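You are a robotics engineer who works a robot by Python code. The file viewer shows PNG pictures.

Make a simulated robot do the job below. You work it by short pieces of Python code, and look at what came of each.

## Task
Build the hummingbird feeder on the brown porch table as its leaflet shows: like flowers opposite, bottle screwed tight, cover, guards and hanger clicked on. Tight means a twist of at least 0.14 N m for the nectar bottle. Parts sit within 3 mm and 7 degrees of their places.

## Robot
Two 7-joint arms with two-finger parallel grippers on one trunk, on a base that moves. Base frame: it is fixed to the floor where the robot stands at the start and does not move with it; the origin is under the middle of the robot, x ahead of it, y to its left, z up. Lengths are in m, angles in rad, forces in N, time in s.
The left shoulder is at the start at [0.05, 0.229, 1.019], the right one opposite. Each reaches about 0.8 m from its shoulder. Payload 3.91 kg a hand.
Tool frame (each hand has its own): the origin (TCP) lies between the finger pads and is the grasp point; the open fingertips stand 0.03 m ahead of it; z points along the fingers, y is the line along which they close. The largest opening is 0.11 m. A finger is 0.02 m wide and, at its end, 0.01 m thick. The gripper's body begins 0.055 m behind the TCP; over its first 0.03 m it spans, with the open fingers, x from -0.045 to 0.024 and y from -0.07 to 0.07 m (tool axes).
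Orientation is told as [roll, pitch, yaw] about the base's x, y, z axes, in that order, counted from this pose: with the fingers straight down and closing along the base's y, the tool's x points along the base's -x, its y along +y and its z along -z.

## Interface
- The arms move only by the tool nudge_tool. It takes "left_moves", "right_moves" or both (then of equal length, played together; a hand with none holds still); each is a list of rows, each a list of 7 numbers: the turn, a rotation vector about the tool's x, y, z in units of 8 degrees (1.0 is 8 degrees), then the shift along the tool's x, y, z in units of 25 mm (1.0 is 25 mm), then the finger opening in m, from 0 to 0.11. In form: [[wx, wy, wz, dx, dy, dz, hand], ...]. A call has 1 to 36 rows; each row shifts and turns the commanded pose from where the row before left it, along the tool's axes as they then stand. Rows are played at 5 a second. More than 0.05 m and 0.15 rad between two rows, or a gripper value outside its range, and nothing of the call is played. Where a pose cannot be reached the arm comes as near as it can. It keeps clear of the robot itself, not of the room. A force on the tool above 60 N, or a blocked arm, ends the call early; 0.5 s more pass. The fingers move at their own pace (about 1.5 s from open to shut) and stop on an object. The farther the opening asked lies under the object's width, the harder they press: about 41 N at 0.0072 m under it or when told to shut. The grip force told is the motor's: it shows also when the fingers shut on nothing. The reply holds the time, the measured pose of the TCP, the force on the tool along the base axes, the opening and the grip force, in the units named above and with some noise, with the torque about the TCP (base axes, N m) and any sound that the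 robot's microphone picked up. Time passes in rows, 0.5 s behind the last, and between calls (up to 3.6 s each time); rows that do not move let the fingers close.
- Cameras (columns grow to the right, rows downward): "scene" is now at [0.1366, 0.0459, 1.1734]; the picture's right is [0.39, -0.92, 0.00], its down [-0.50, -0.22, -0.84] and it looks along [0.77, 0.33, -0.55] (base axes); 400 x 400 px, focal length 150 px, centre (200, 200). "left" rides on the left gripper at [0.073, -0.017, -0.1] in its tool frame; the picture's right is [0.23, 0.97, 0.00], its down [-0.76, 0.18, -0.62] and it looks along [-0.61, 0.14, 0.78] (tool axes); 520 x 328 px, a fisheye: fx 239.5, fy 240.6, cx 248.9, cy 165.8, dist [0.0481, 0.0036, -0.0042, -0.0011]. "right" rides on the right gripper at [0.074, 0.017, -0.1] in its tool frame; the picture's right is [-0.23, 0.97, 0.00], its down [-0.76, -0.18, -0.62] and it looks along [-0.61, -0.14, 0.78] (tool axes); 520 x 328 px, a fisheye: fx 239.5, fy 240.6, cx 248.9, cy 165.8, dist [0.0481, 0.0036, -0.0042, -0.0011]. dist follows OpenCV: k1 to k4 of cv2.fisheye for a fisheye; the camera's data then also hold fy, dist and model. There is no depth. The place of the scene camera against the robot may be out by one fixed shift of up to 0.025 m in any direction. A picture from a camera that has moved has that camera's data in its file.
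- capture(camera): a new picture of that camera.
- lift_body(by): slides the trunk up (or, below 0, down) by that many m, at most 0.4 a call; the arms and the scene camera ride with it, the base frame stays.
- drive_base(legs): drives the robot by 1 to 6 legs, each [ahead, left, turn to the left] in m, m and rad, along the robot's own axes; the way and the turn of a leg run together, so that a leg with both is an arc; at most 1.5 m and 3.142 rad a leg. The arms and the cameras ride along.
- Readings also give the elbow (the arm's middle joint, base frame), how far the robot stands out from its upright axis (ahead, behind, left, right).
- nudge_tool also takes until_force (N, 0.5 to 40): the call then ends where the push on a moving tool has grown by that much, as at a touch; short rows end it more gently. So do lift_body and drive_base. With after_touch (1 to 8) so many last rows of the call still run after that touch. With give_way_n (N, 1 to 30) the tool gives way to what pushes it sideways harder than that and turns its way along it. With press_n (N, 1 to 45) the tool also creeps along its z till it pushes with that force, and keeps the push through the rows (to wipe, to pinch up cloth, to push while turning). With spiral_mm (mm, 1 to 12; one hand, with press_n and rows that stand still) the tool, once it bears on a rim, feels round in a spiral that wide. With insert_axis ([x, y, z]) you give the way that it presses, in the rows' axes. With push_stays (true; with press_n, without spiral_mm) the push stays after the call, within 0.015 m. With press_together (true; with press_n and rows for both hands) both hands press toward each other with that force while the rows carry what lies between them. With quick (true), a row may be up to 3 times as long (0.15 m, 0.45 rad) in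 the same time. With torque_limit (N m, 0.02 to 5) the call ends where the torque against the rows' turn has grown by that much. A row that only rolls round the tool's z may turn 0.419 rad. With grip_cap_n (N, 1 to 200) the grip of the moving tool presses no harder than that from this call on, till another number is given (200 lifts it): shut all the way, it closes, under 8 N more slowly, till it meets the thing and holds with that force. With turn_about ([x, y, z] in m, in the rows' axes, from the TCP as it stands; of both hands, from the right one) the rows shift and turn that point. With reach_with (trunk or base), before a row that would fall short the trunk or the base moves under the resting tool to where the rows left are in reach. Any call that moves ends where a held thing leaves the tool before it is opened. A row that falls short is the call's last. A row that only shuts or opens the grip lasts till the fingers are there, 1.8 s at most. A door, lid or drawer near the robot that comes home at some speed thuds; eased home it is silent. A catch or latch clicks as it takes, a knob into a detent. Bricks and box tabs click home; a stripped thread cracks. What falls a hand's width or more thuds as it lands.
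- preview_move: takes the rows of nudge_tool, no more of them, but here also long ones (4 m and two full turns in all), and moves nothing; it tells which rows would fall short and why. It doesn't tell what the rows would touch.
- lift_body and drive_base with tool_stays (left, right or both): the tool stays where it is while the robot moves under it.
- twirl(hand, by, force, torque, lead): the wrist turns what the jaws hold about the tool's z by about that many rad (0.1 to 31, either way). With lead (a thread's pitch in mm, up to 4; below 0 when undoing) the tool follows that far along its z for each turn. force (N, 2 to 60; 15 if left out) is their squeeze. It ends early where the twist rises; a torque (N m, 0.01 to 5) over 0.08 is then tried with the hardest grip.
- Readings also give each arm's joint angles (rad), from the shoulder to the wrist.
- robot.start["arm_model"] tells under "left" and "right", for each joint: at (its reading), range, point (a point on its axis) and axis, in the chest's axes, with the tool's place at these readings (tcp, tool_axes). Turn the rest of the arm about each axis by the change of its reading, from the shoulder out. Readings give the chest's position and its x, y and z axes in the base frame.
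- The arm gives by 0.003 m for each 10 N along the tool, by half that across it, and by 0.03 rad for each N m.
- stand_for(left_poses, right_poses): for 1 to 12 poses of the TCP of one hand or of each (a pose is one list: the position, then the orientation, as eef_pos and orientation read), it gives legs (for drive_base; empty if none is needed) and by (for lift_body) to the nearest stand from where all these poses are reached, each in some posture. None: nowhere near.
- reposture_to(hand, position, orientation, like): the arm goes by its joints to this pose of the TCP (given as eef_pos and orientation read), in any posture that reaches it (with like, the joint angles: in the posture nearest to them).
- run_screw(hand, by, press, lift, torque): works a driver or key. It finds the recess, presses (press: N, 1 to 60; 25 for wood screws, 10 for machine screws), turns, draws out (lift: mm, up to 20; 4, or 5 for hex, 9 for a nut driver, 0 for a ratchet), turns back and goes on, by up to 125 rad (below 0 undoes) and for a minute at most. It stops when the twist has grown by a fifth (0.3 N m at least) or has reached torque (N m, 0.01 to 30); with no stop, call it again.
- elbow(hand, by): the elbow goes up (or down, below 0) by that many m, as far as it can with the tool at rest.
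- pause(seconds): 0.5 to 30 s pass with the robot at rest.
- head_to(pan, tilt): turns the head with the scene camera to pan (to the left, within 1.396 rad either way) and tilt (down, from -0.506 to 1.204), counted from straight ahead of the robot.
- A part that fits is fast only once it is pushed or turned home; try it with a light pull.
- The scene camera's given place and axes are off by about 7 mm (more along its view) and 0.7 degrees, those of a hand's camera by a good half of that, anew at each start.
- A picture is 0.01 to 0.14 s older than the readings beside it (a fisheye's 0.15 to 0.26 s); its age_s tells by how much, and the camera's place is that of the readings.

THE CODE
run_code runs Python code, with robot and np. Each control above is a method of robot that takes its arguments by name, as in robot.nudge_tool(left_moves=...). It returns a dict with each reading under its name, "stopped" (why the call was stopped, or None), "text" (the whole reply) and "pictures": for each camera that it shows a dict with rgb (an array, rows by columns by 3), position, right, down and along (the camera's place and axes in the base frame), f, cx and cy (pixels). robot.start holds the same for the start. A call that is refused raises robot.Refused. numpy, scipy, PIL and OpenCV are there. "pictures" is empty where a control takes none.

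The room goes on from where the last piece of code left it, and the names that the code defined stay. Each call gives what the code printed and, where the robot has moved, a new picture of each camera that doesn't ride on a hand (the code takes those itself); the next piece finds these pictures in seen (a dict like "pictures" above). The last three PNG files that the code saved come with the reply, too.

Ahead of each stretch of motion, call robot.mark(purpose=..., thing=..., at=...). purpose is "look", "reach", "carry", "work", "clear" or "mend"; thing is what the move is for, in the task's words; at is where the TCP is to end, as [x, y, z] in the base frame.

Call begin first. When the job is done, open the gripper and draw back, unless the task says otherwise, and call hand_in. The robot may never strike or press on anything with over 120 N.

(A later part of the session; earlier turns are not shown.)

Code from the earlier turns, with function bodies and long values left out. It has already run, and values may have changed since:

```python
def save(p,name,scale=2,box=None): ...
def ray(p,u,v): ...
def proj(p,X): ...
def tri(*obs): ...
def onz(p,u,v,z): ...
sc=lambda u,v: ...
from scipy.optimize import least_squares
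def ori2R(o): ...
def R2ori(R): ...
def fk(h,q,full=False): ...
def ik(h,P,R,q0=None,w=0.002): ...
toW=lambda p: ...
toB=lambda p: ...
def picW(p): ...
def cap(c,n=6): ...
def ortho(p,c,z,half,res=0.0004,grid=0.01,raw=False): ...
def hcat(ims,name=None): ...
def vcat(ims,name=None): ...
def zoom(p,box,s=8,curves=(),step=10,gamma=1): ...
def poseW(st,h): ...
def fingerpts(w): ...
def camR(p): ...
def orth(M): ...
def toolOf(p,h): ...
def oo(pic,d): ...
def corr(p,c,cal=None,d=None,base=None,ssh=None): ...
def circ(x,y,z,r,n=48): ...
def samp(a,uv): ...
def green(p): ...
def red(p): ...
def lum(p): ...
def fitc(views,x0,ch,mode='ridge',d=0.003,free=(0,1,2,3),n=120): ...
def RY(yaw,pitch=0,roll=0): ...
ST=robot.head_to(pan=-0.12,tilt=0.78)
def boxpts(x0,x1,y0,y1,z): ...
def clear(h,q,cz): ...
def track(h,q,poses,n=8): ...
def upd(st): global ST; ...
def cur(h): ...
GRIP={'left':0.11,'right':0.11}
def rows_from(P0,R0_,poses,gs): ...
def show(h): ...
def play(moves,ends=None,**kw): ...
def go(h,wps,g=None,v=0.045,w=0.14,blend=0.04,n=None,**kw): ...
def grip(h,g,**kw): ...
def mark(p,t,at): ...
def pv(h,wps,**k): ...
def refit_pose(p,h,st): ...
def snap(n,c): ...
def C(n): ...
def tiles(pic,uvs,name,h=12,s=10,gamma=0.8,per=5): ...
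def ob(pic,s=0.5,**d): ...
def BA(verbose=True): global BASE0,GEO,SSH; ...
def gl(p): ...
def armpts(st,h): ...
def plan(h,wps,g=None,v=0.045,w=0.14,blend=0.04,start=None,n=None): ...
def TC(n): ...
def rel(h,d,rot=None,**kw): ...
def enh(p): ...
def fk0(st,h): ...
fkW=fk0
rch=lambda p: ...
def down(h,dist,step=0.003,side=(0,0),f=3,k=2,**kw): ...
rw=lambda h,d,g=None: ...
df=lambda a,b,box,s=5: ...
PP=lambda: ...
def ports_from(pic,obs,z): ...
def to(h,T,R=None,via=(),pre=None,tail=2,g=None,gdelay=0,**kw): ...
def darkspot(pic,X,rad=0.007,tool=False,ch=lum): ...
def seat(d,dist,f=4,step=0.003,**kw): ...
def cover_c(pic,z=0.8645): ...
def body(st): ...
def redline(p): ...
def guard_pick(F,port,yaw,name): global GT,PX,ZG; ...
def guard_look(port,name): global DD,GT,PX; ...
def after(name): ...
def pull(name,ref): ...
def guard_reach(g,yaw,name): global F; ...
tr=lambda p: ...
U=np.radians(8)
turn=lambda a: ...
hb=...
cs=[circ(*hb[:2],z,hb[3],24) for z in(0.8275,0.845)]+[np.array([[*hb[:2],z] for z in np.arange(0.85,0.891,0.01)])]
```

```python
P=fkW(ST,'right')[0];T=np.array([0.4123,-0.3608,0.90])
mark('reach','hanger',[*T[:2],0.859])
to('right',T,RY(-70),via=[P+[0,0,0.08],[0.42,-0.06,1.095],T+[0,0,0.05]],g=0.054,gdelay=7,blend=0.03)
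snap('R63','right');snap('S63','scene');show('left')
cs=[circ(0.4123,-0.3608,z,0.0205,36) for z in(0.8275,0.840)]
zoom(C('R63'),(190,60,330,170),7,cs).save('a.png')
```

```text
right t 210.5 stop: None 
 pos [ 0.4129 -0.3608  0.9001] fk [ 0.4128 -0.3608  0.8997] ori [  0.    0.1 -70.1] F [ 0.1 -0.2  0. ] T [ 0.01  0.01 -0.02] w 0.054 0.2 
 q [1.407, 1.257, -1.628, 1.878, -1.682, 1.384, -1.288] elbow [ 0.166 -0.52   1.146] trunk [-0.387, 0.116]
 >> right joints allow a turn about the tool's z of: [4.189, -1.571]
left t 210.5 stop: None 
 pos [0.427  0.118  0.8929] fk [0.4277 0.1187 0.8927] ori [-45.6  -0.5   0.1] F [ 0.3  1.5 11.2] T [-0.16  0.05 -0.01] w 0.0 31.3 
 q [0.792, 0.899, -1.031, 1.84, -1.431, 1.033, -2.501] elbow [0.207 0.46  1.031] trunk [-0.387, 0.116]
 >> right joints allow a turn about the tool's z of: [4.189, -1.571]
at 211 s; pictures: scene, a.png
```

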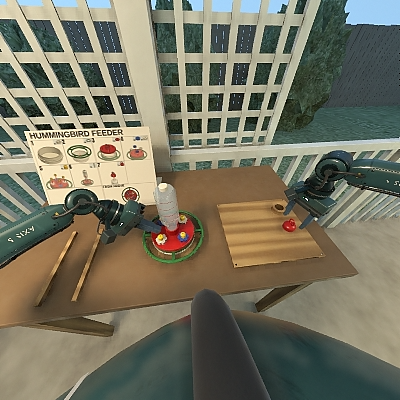

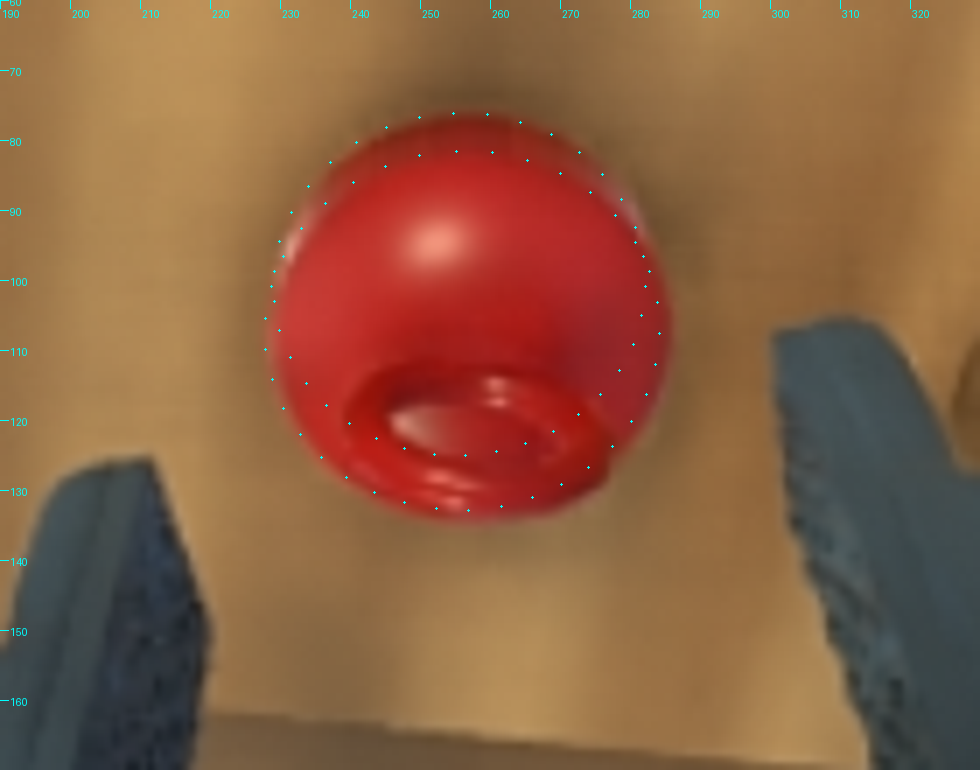

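```python
to('right',[0.4131,-0.3608,0.859],v=0.02,tail=0)
play({'right':[[0,0,0,0,0,0,0.0]]})
assert 0.035<ST['right_gripper_width']<0.045
snap('R64','right')
P=fkW(ST,'right')[0];ZG=P[2];T=np.array([0.427,0.055,1.125])
mark('carry','hanger',[0.427,0.055,1.076])
to('right',T,RY(-70),via=[P+[0,0,0.06],[0.423,-0.07,1.14],T+[0,0,0.02]],blend=0.04)
snap('R65','right');snap('S65','scene');snap('L65','left')
P,R=fkW(ST,'right');H=P+R@[0,0,ZG-0.8275];print(H)
zoom(C('R65'),(170,20,340,180),6,[circ(*H,0.0205,36),circ(0.427,0.0548,1.0548,0.0095,16),circ(0.427,0.0548,1.044,0.011,16),circ(0.427,0.055,1.025,0.0287,32),circ(0.4275,0.0553,0.8645,0.0685)]).save('a.png')
hcat([ortho(C('R65'),(0.427,0.056),1.0548,0.035,0.0001,0.005),ortho(TC('R65'),(0,0),ZG-0.8275,0.03,0.0001,0.005)],'b.png')
```

```text
right t 212.0 stop: None 
 pos [ 0.4131 -0.361   0.859 ] fk [ 0.413  -0.3599  0.8597] ori [  0.    0.1 -70.1] F [-0.  -0.5 -0.3] T [-0.   -0.01 -0.02] w 0.054 0.0 
 q [1.328, 1.225, -1.658, 1.836, -1.735, 1.29, -1.283] elbow [ 0.169 -0.517  1.137] trunk [-0.387, 0.116]
 >> right joints allow a turn about the tool's z of: [4.189, -1.745]
right t 213.1 stop: None 
 pos [ 0.4128 -0.361   0.8593] fk [ 0.4134 -0.3608  0.8604] ori [  0.    0.1 -70.1] F [-1.7  0.7  1.7] T [-0.01  0.02 -0.02] w 0.0404 40.8 
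 q [1.328, 1.227, -1.656, 1.836, -1.737, 1.29, -1.283] elbow [ 0.169 -0.517  1.137] trunk [-0.387, 0.116]
 >> right joints allow a turn about the tool's z of: [4.189, -1.745]
right t 216.8 stop: None 
 pos [0.4265 0.0556 1.1225] fk [0.4259 0.0555 1.1231] ori [ -0.1   0.1 -70.1] F [0.3 0.6 0.4] T [-0.02 -0.    0.01] w 0.0404 40.7 
 q [1.894, 0.063, -1.508, 1.389, -1.262, 1.707, -0.56] elbow [ 0.345 -0.229  1.267] trunk [-0.387, 0.116]
 >> right joints allow a turn about the tool's z of: [4.189, -2.443]
[0.42578233 0.0555603  1.09019707]
at 217 s; pictures: scene, a.png, b.png
```

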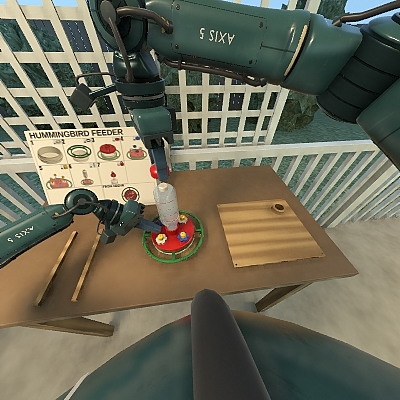

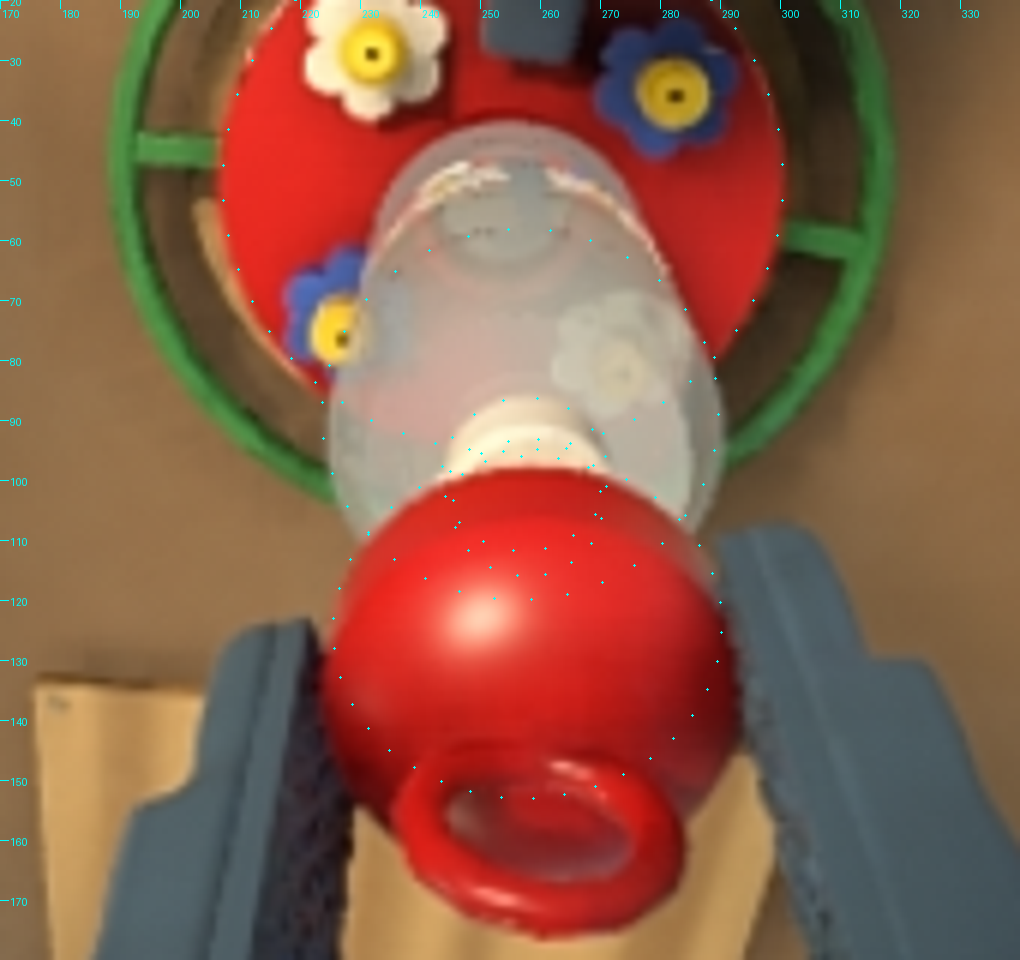

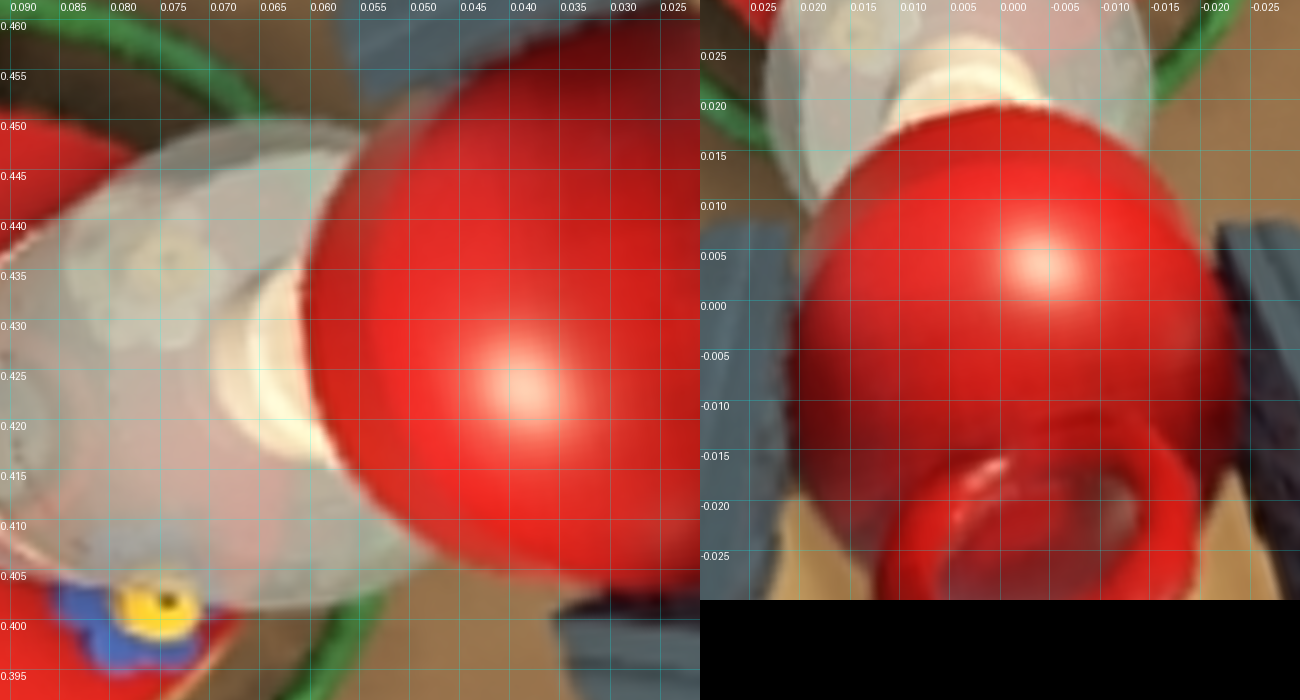

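```python
play({'right':[rw('right',[0.0007,0.0002,-0.003])]+[rw('right',[0,0,-0.005])]*5+[rw('right',[0,0,-0.003])]*9},until_force=7)
snap('R66','right');snap('S66','scene');snap('L66','left');show('left')
P,R=fkW(ST,'right');H=P+R@[0,0,ZG-0.8275];print(H)
hcat([zoom(C('R66'),(170,20,340,190),5,[circ(0.427,0.055,1.025,0.0287,32)]),zoom(C('S66'),(135,155,195,225),12)],'a.png')
```

```text
right t 219.7 stop: stopped in row 12 (right hand): the force on the tool changed by as much as was asked; the commanded pose now lies on the row's line, as far along as the tool got 
 pos [0.4277 0.0554 1.0864] fk [0.4266 0.0548 1.0862] ori [ -0.1   0.2 -70.1] F [0.  0.8 0.6] T [ 0.03 -0.03 -0.01] w 0.0404 41.0 
 q [1.834, 0.079, -1.546, 1.442, -1.311, 1.646, -0.543] elbow [ 0.351 -0.235  1.247] trunk [-0.386, 0.117]
 >> right joints allow a turn about the tool's z of: [4.189, -2.443]
 >> stopped in row 12 (right hand): the force on the tool changed by as much as was asked; the commanded pose now lies on the row's line, as far along as the tool got
left t 219.7 stop: stopped in row 12 (right hand): the force on the tool changed by as much as was asked; the commanded pose now lies on the row's line, as far along as the tool got 
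 pos [0.4269 0.1179 0.8929] fk [0.4271 0.1191 0.8932] ori [-45.8  -0.7   0.1] F [-0.1  0.3 12.1] T [-0.13  0.05  0.04] w 0.0 31.9 
 q [0.794, 0.901, -1.03, 1.843, -1.431, 1.033, -2.499] elbow [0.206 0.459 1.027] trunk [-0.386, 0.117]
 >> right joints allow a turn about the tool's z of: [4.189, -2.443]
 >> stopped in row 12 (right hand): the force on the tool changed by as much as was asked; the commanded pose now lies on the row's line, as far along as the tool got
[0.42651642 0.05493421 1.05325241]
at 220 s; pictures: scene, a.png
```

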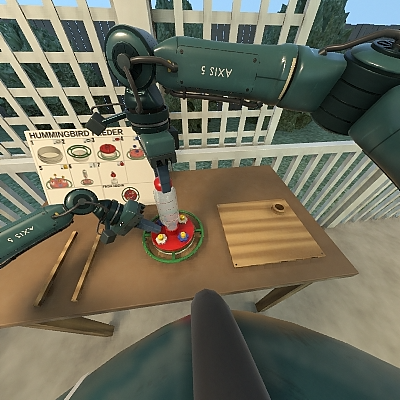

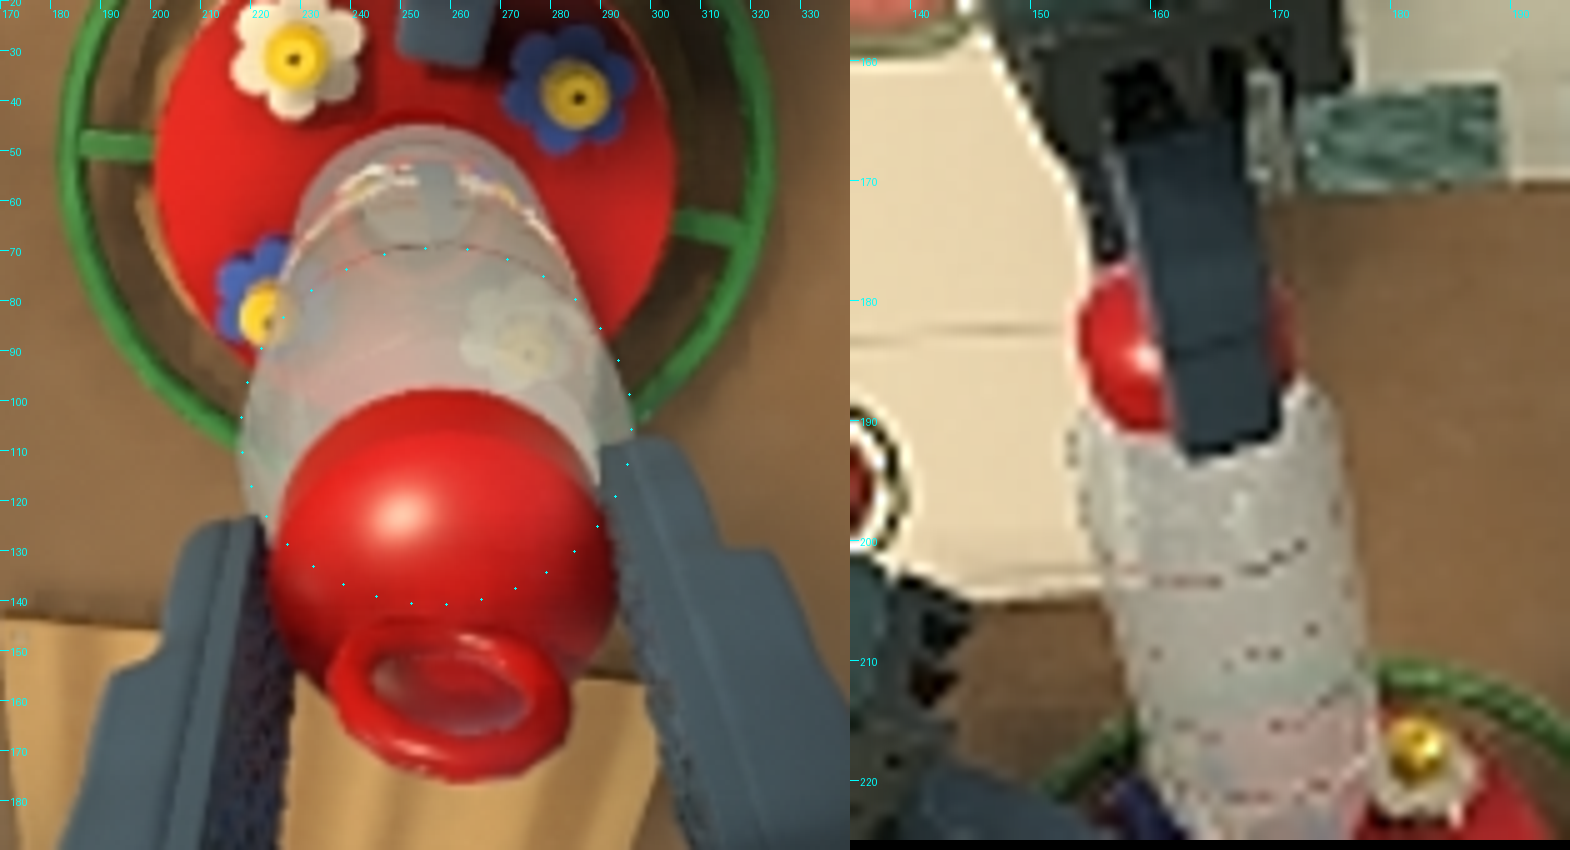

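```python
pp=ports_from('R66',{135:(228.8,31.8),45:(285.7,39.6),225:(223.8,84.4)},0.8895)
for n in('R62','R65','R66'):
    print(n,fitc([C(n)],[0.427,0.055,1.0225,0.0287],redline,d=0.0015,free=(0,1),n=300))
for n in('R64','R66'):
    for z in(0.0318,0.0329):
        im,xs,ys=ortho(dict(TC(n),rgb=red(TC(n))),(0,0),z,0.03,0.0001,raw=True);E=[]
        for j in np.where(abs(ys)<0.014)[0][::5]:
            col=im[:,j];i=np.argmax((col>0.42)&(xs<0.023));E.append((xs[i],ys[j]))
        E=np.array(E);s=least_squares(lambda c:np.hypot(*(E-c[:2]).T)-c[2],[0,0,0.02]);s2=least_squares(lambda c:np.hypot(*(E-c).T)-0.0205,[0,0]);print(n,z,s.x.round(4),s2.x.round(4))
hcat([ortho(C('R66'),(0.427,0.056),1.0225,0.04,0.0001,0.005),ortho(TC('R64'),(0,0),0.0325,0.03,0.0001,0.005)],'b.png')
```

```text
z 0.8895 centre [0.4264 0.0553] r 0.0477 yaw -0.3
R62 [0.4276 0.0552 1.0225 0.0287]
R65 [0.427  0.0549 1.0225 0.0287]
R66 [0.4269 0.055  1.0225 0.0287]
R64 0.0318 [0.0005 0.0002 0.0194] [-0.0007  0.0002]
R64 0.0329 [-0.0002  0.0001  0.0196] [-0.0012  0.0001]
R66 0.0318 [0.0005 0.     0.0193] [-0.0008  0.    ]
R66 0.0329 [-0.0001 -0.      0.0194] [-0.0013 -0.0001]
at 220 s; pictures: b.png
```

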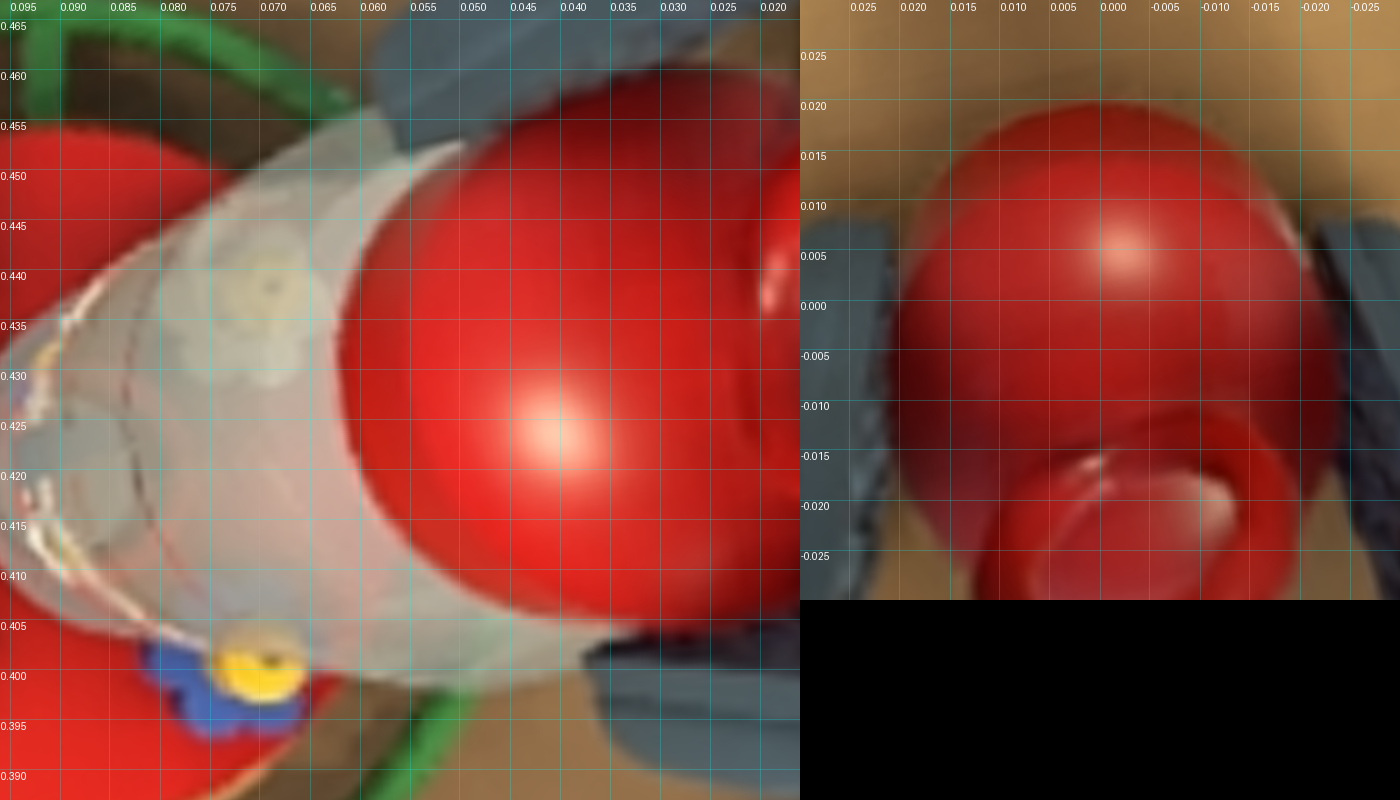

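```python
mark('work','hanger',[0.4266,0.0557,1.077])
play({'right':[rw('right',[-0.0001,0.001,0.0]),rw('right',[0,0,-0.0005])]+[rw('right',[0,0,-0.002])]*9},until_force=10)
def hafter(n):
    snap('R'+n,'right');snap('S'+n,'scene');show('left')
    P,R=fkW(ST,'right');H=P+R@[0,0,ZG-0.8275];print(H)
    hcat([zoom(C('R'+n),(170,20,340,190),5,[circ(0.427,0.055,1.0225,0.0287,32)]),zoom(C('S'+n),(135,155,195,225),12)],'a.png')
hafter('67')
```

```text
right t 222.2 stop: stopped in row 10 (right hand): the force on the tool changed by as much as was asked; the commanded pose now lies on the row's line, as far along as the tool got 
 pos [0.428  0.0565 1.076 ] fk [0.4265 0.0562 1.0773] ori [  0.    0.2 -70.1] F [ 0.8  0.8 -0.9] T [-0.   -0.04 -0.05] w 0.0404 40.5 
 q [1.82, 0.077, -1.555, 1.45, -1.325, 1.632, -0.536] elbow [ 0.35  -0.233  1.243] trunk [-0.386, 0.117]
 >> right joints allow a turn about the tool's z of: [4.189, -2.443]
 >> heard: snap
 >> stopped in row 10 (right hand): the force on the tool changed by as much as was asked; the commanded pose now lies on the row's line, as far along as the tool got
left t 222.2 stop: stopped in row 10 (right hand): the force on the tool changed by as much as was asked; the commanded pose now lies on the row's line, as far along as the tool got 
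 pos [0.4268 0.1179 0.8929] fk [0.4271 0.1191 0.893 ] ori [-45.8  -0.6   0.1] F [-0.4  0.  11.6] T [-0.15  0.02  0.01] w 0.0 31.4 
 q [0.794, 0.901, -1.03, 1.843, -1.431, 1.033, -2.499] elbow [0.206 0.459 1.027] trunk [-0.386, 0.117]
 >> right joints allow a turn about the tool's z of: [4.189, -2.443]
 >> heard: snap
 >> stopped in row 10 (right hand): the force on the tool changed by as much as was asked; the commanded pose now lies on the row's line, as far along as the tool got
[0.42640347 0.0563412  1.04434585]
at 222 s; pictures: scene, a.png
```

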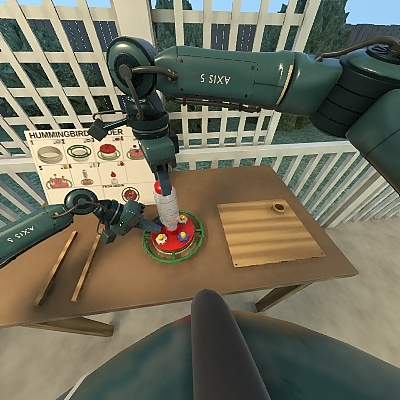

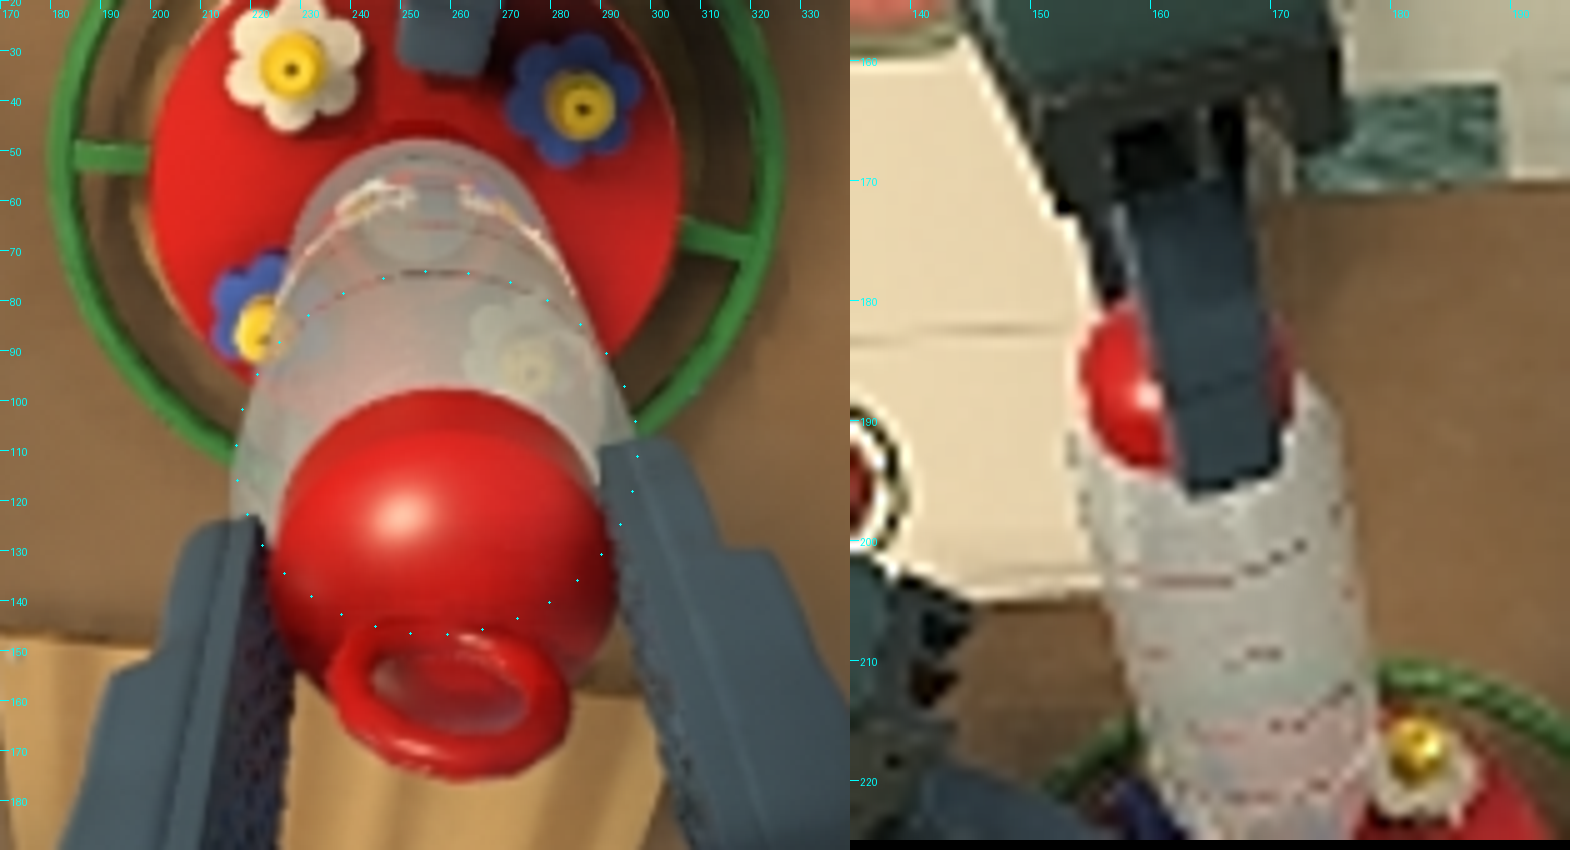

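```python
play({'right':[rw('right',[0,0,0.0008])]*2+[rw('right',[0,0,0])]*3})
hafter('68')
df('R67','R68',(170,20,340,190),4).save('b.png')
```

```text
right t 223.3 stop: None 
 pos [0.4279 0.0564 1.0761] fk [0.4262 0.0564 1.0771] ori [  0.1   0.2 -70.2] F [ 0.8  1.5 -6.8] T [ 0.02 -0.03 -0.01] w 0.0404 41.1 
 q [1.82, 0.077, -1.555, 1.452, -1.325, 1.632, -0.534] elbow [ 0.352 -0.233  1.244] trunk [-0.386, 0.117]
 >> right joints allow a turn about the tool's z of: [4.189, -2.443]
left t 223.3 stop: None 
 pos [0.4268 0.1179 0.8929] fk [0.4272 0.119  0.8931] ori [-45.8  -0.5  -0.1] F [-0.9  1.2 12. ] T [-0.13  0.08 -0.02] w 0.0 32.2 
 q [0.794, 0.901, -1.03, 1.843, -1.429, 1.033, -2.499] elbow [0.206 0.459 1.027] trunk [-0.386, 0.117]
 >> right joints allow a turn about the tool's z of: [4.189, -2.443]
[0.42613767 0.05648826 1.04412003]
at 223 s; pictures: scene, a.png, b.png
```

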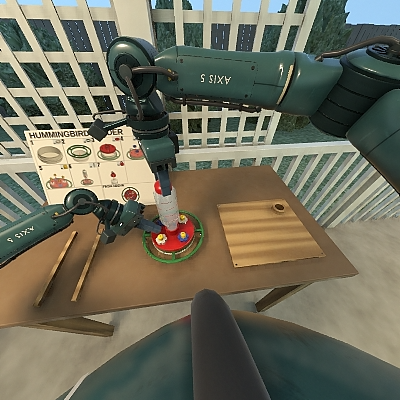

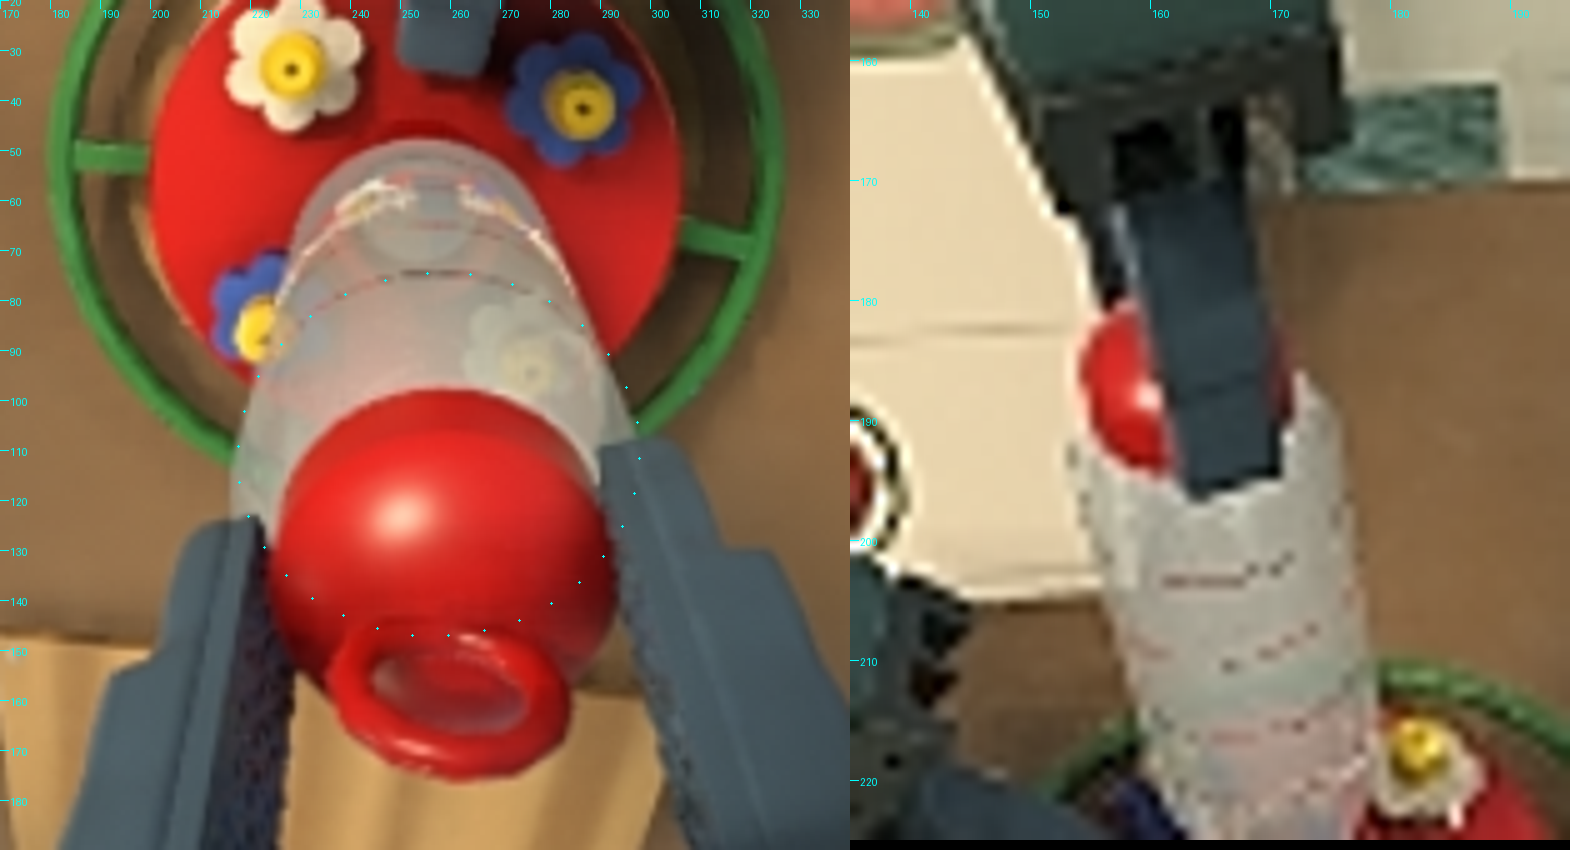

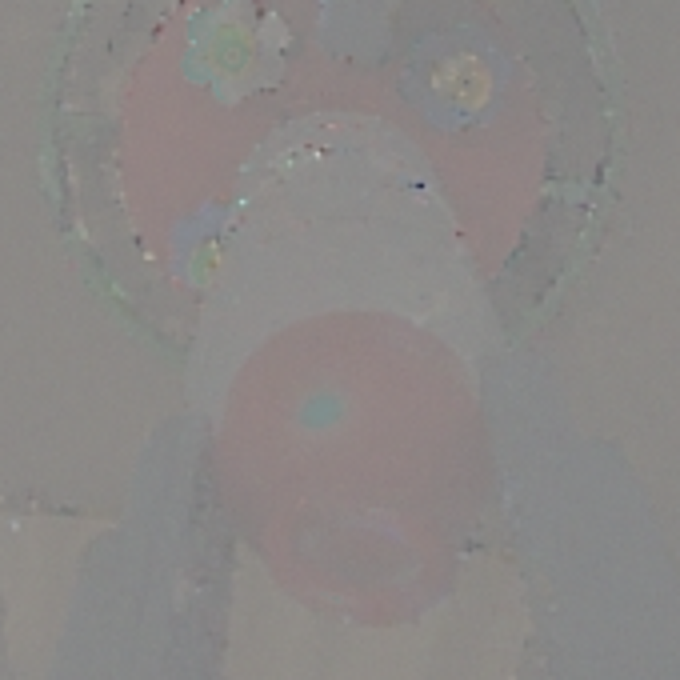

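```python
P,R=fkW(ST,'right');TR=np.array([0.42,-0.19,1.135])
mark('clear','hummingbird feeder',TR)
rr,_=plan('right',[(P+[0,0,0.062],R),(TR,R)],g=0.1,blend=0.025,start=(P,R))
PL,RL=fkW(ST,'left')
rl,_=plan('left',[(PL+[0,0.004,0.022],RL),([0.425,0.28,1.0],RL)],g=0.08,blend=0.01,start=(PL,RL),n=len(rr))
for x in rl[:5]:x[6]=0.0
play({'right':[rw('right',[0,0,-0.0016]),rw('right',[0,0,0],0.06)]+rr+[[0]*6+[0.1]],'left':[[0.]*7]*2+rl+[[0]*6+[0.08]]})
snap('R69','right');snap('S69','scene');snap('L69','left')
zoom(C('L69'),(0,0,330,180),4,step=50).rotate(-90,expand=True).save('a.png')
zoom(C('S69'),(120,155,220,275),8,step=50).save('b.png')
hcat([zoom(C(n),(0,110,400,330),2,step=0) for n in('S14','S69')],'c.png')
```

```text
right t 226.9 stop: None 
 pos [ 0.4223 -0.1894  1.1393] fk [ 0.4218 -0.1899  1.138 ] ori [ -0.3  -0.1 -70.1] F [-0.1  0.  -0.1] T [-0.   -0.01 -0.01] w 0.1002 0.0 
 q [1.953, 0.785, -1.532, 1.817, -1.223, 1.803, -0.843] elbow [ 0.266 -0.438  1.257] trunk [-0.386, 0.117]
 >> left joints allow a turn about the tool's z of: [0.175, -5.76]
 >> right joints allow a turn about the tool's z of: [4.189, -2.094]
left t 226.9 stop: None 
 pos [0.4252 0.2791 0.9941] fk [0.4252 0.2785 0.994 ] ori [-45.1  -0.2  -0.1] F [-0.1  0.1  0.8] T [-0.01  0.02 -0.02] w 0.0804 0.1 
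 q [0.841, 1.257, -0.808, 1.768, -1.04, 1.347, -2.772] elbow [0.142 0.517 1.105] trunk [-0.386, 0.117]
 >> left joints allow a turn about the tool's z of: [0.175, -5.76]
 >> right joints allow a turn about the tool's z of: [4.189, -2.094]
at 227 s; pictures: scene, a.png, b.png, c.png
```

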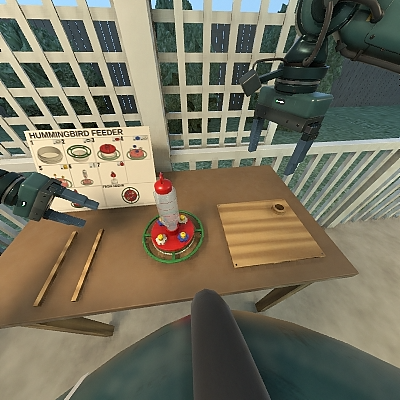

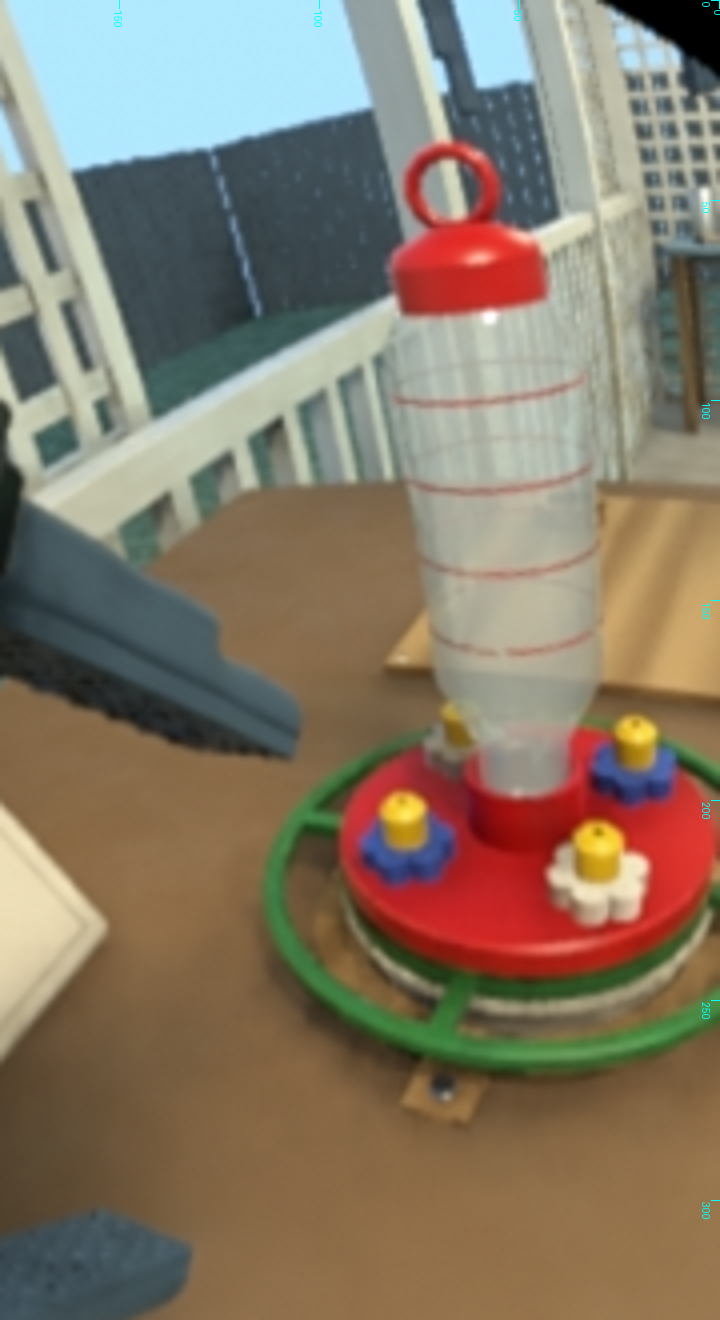

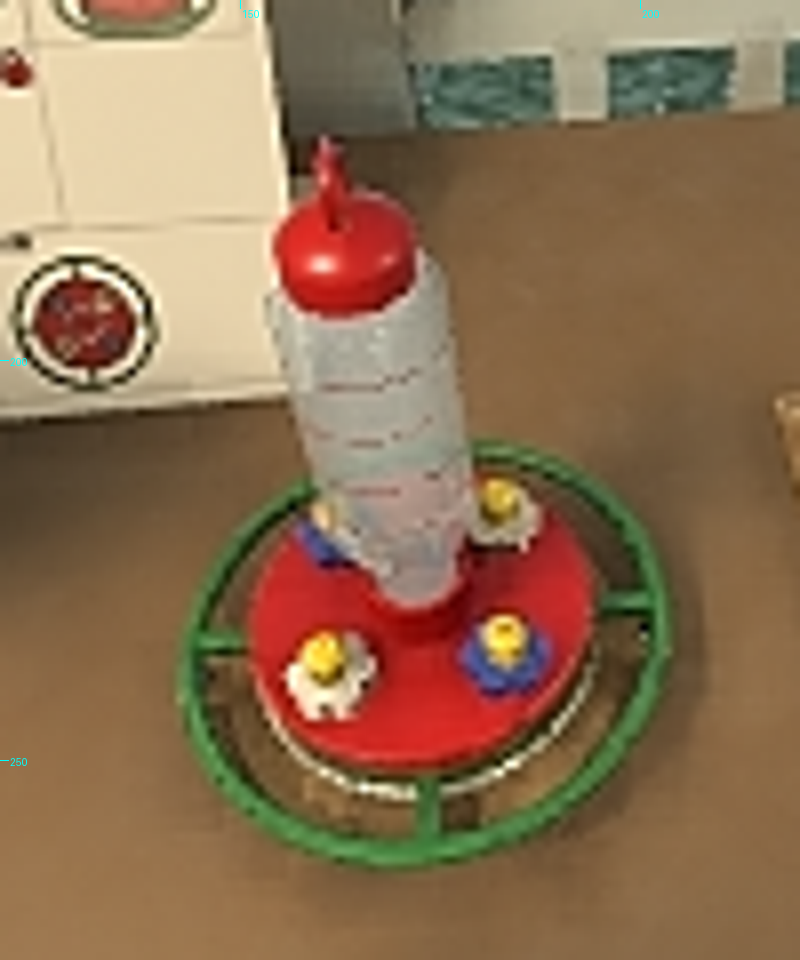

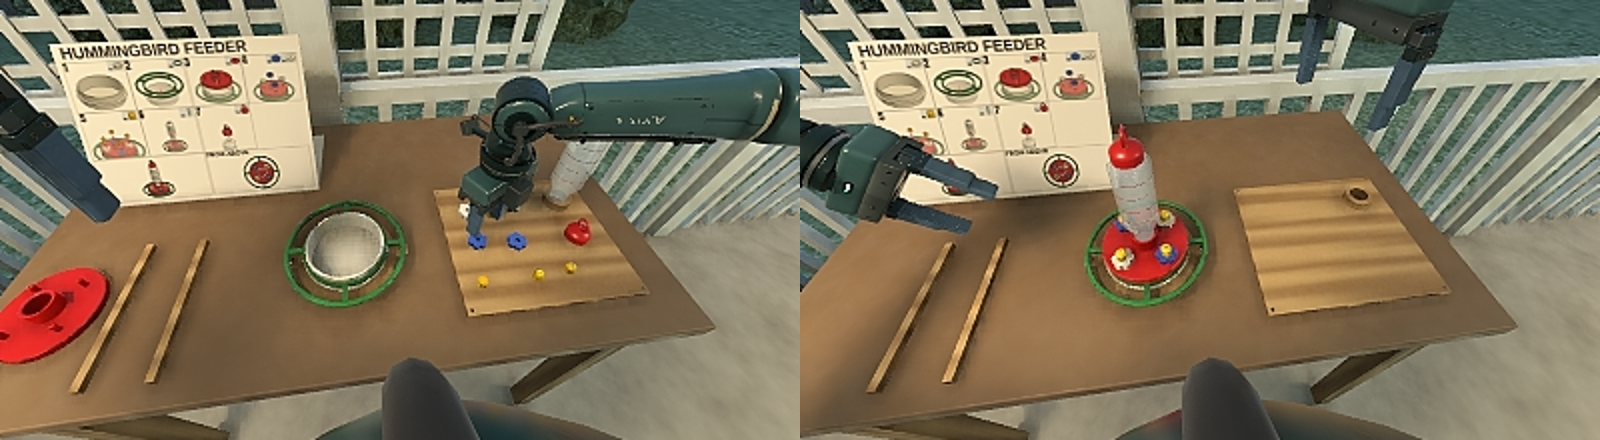

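Request:
hand_in()

```text
Handed in.
```

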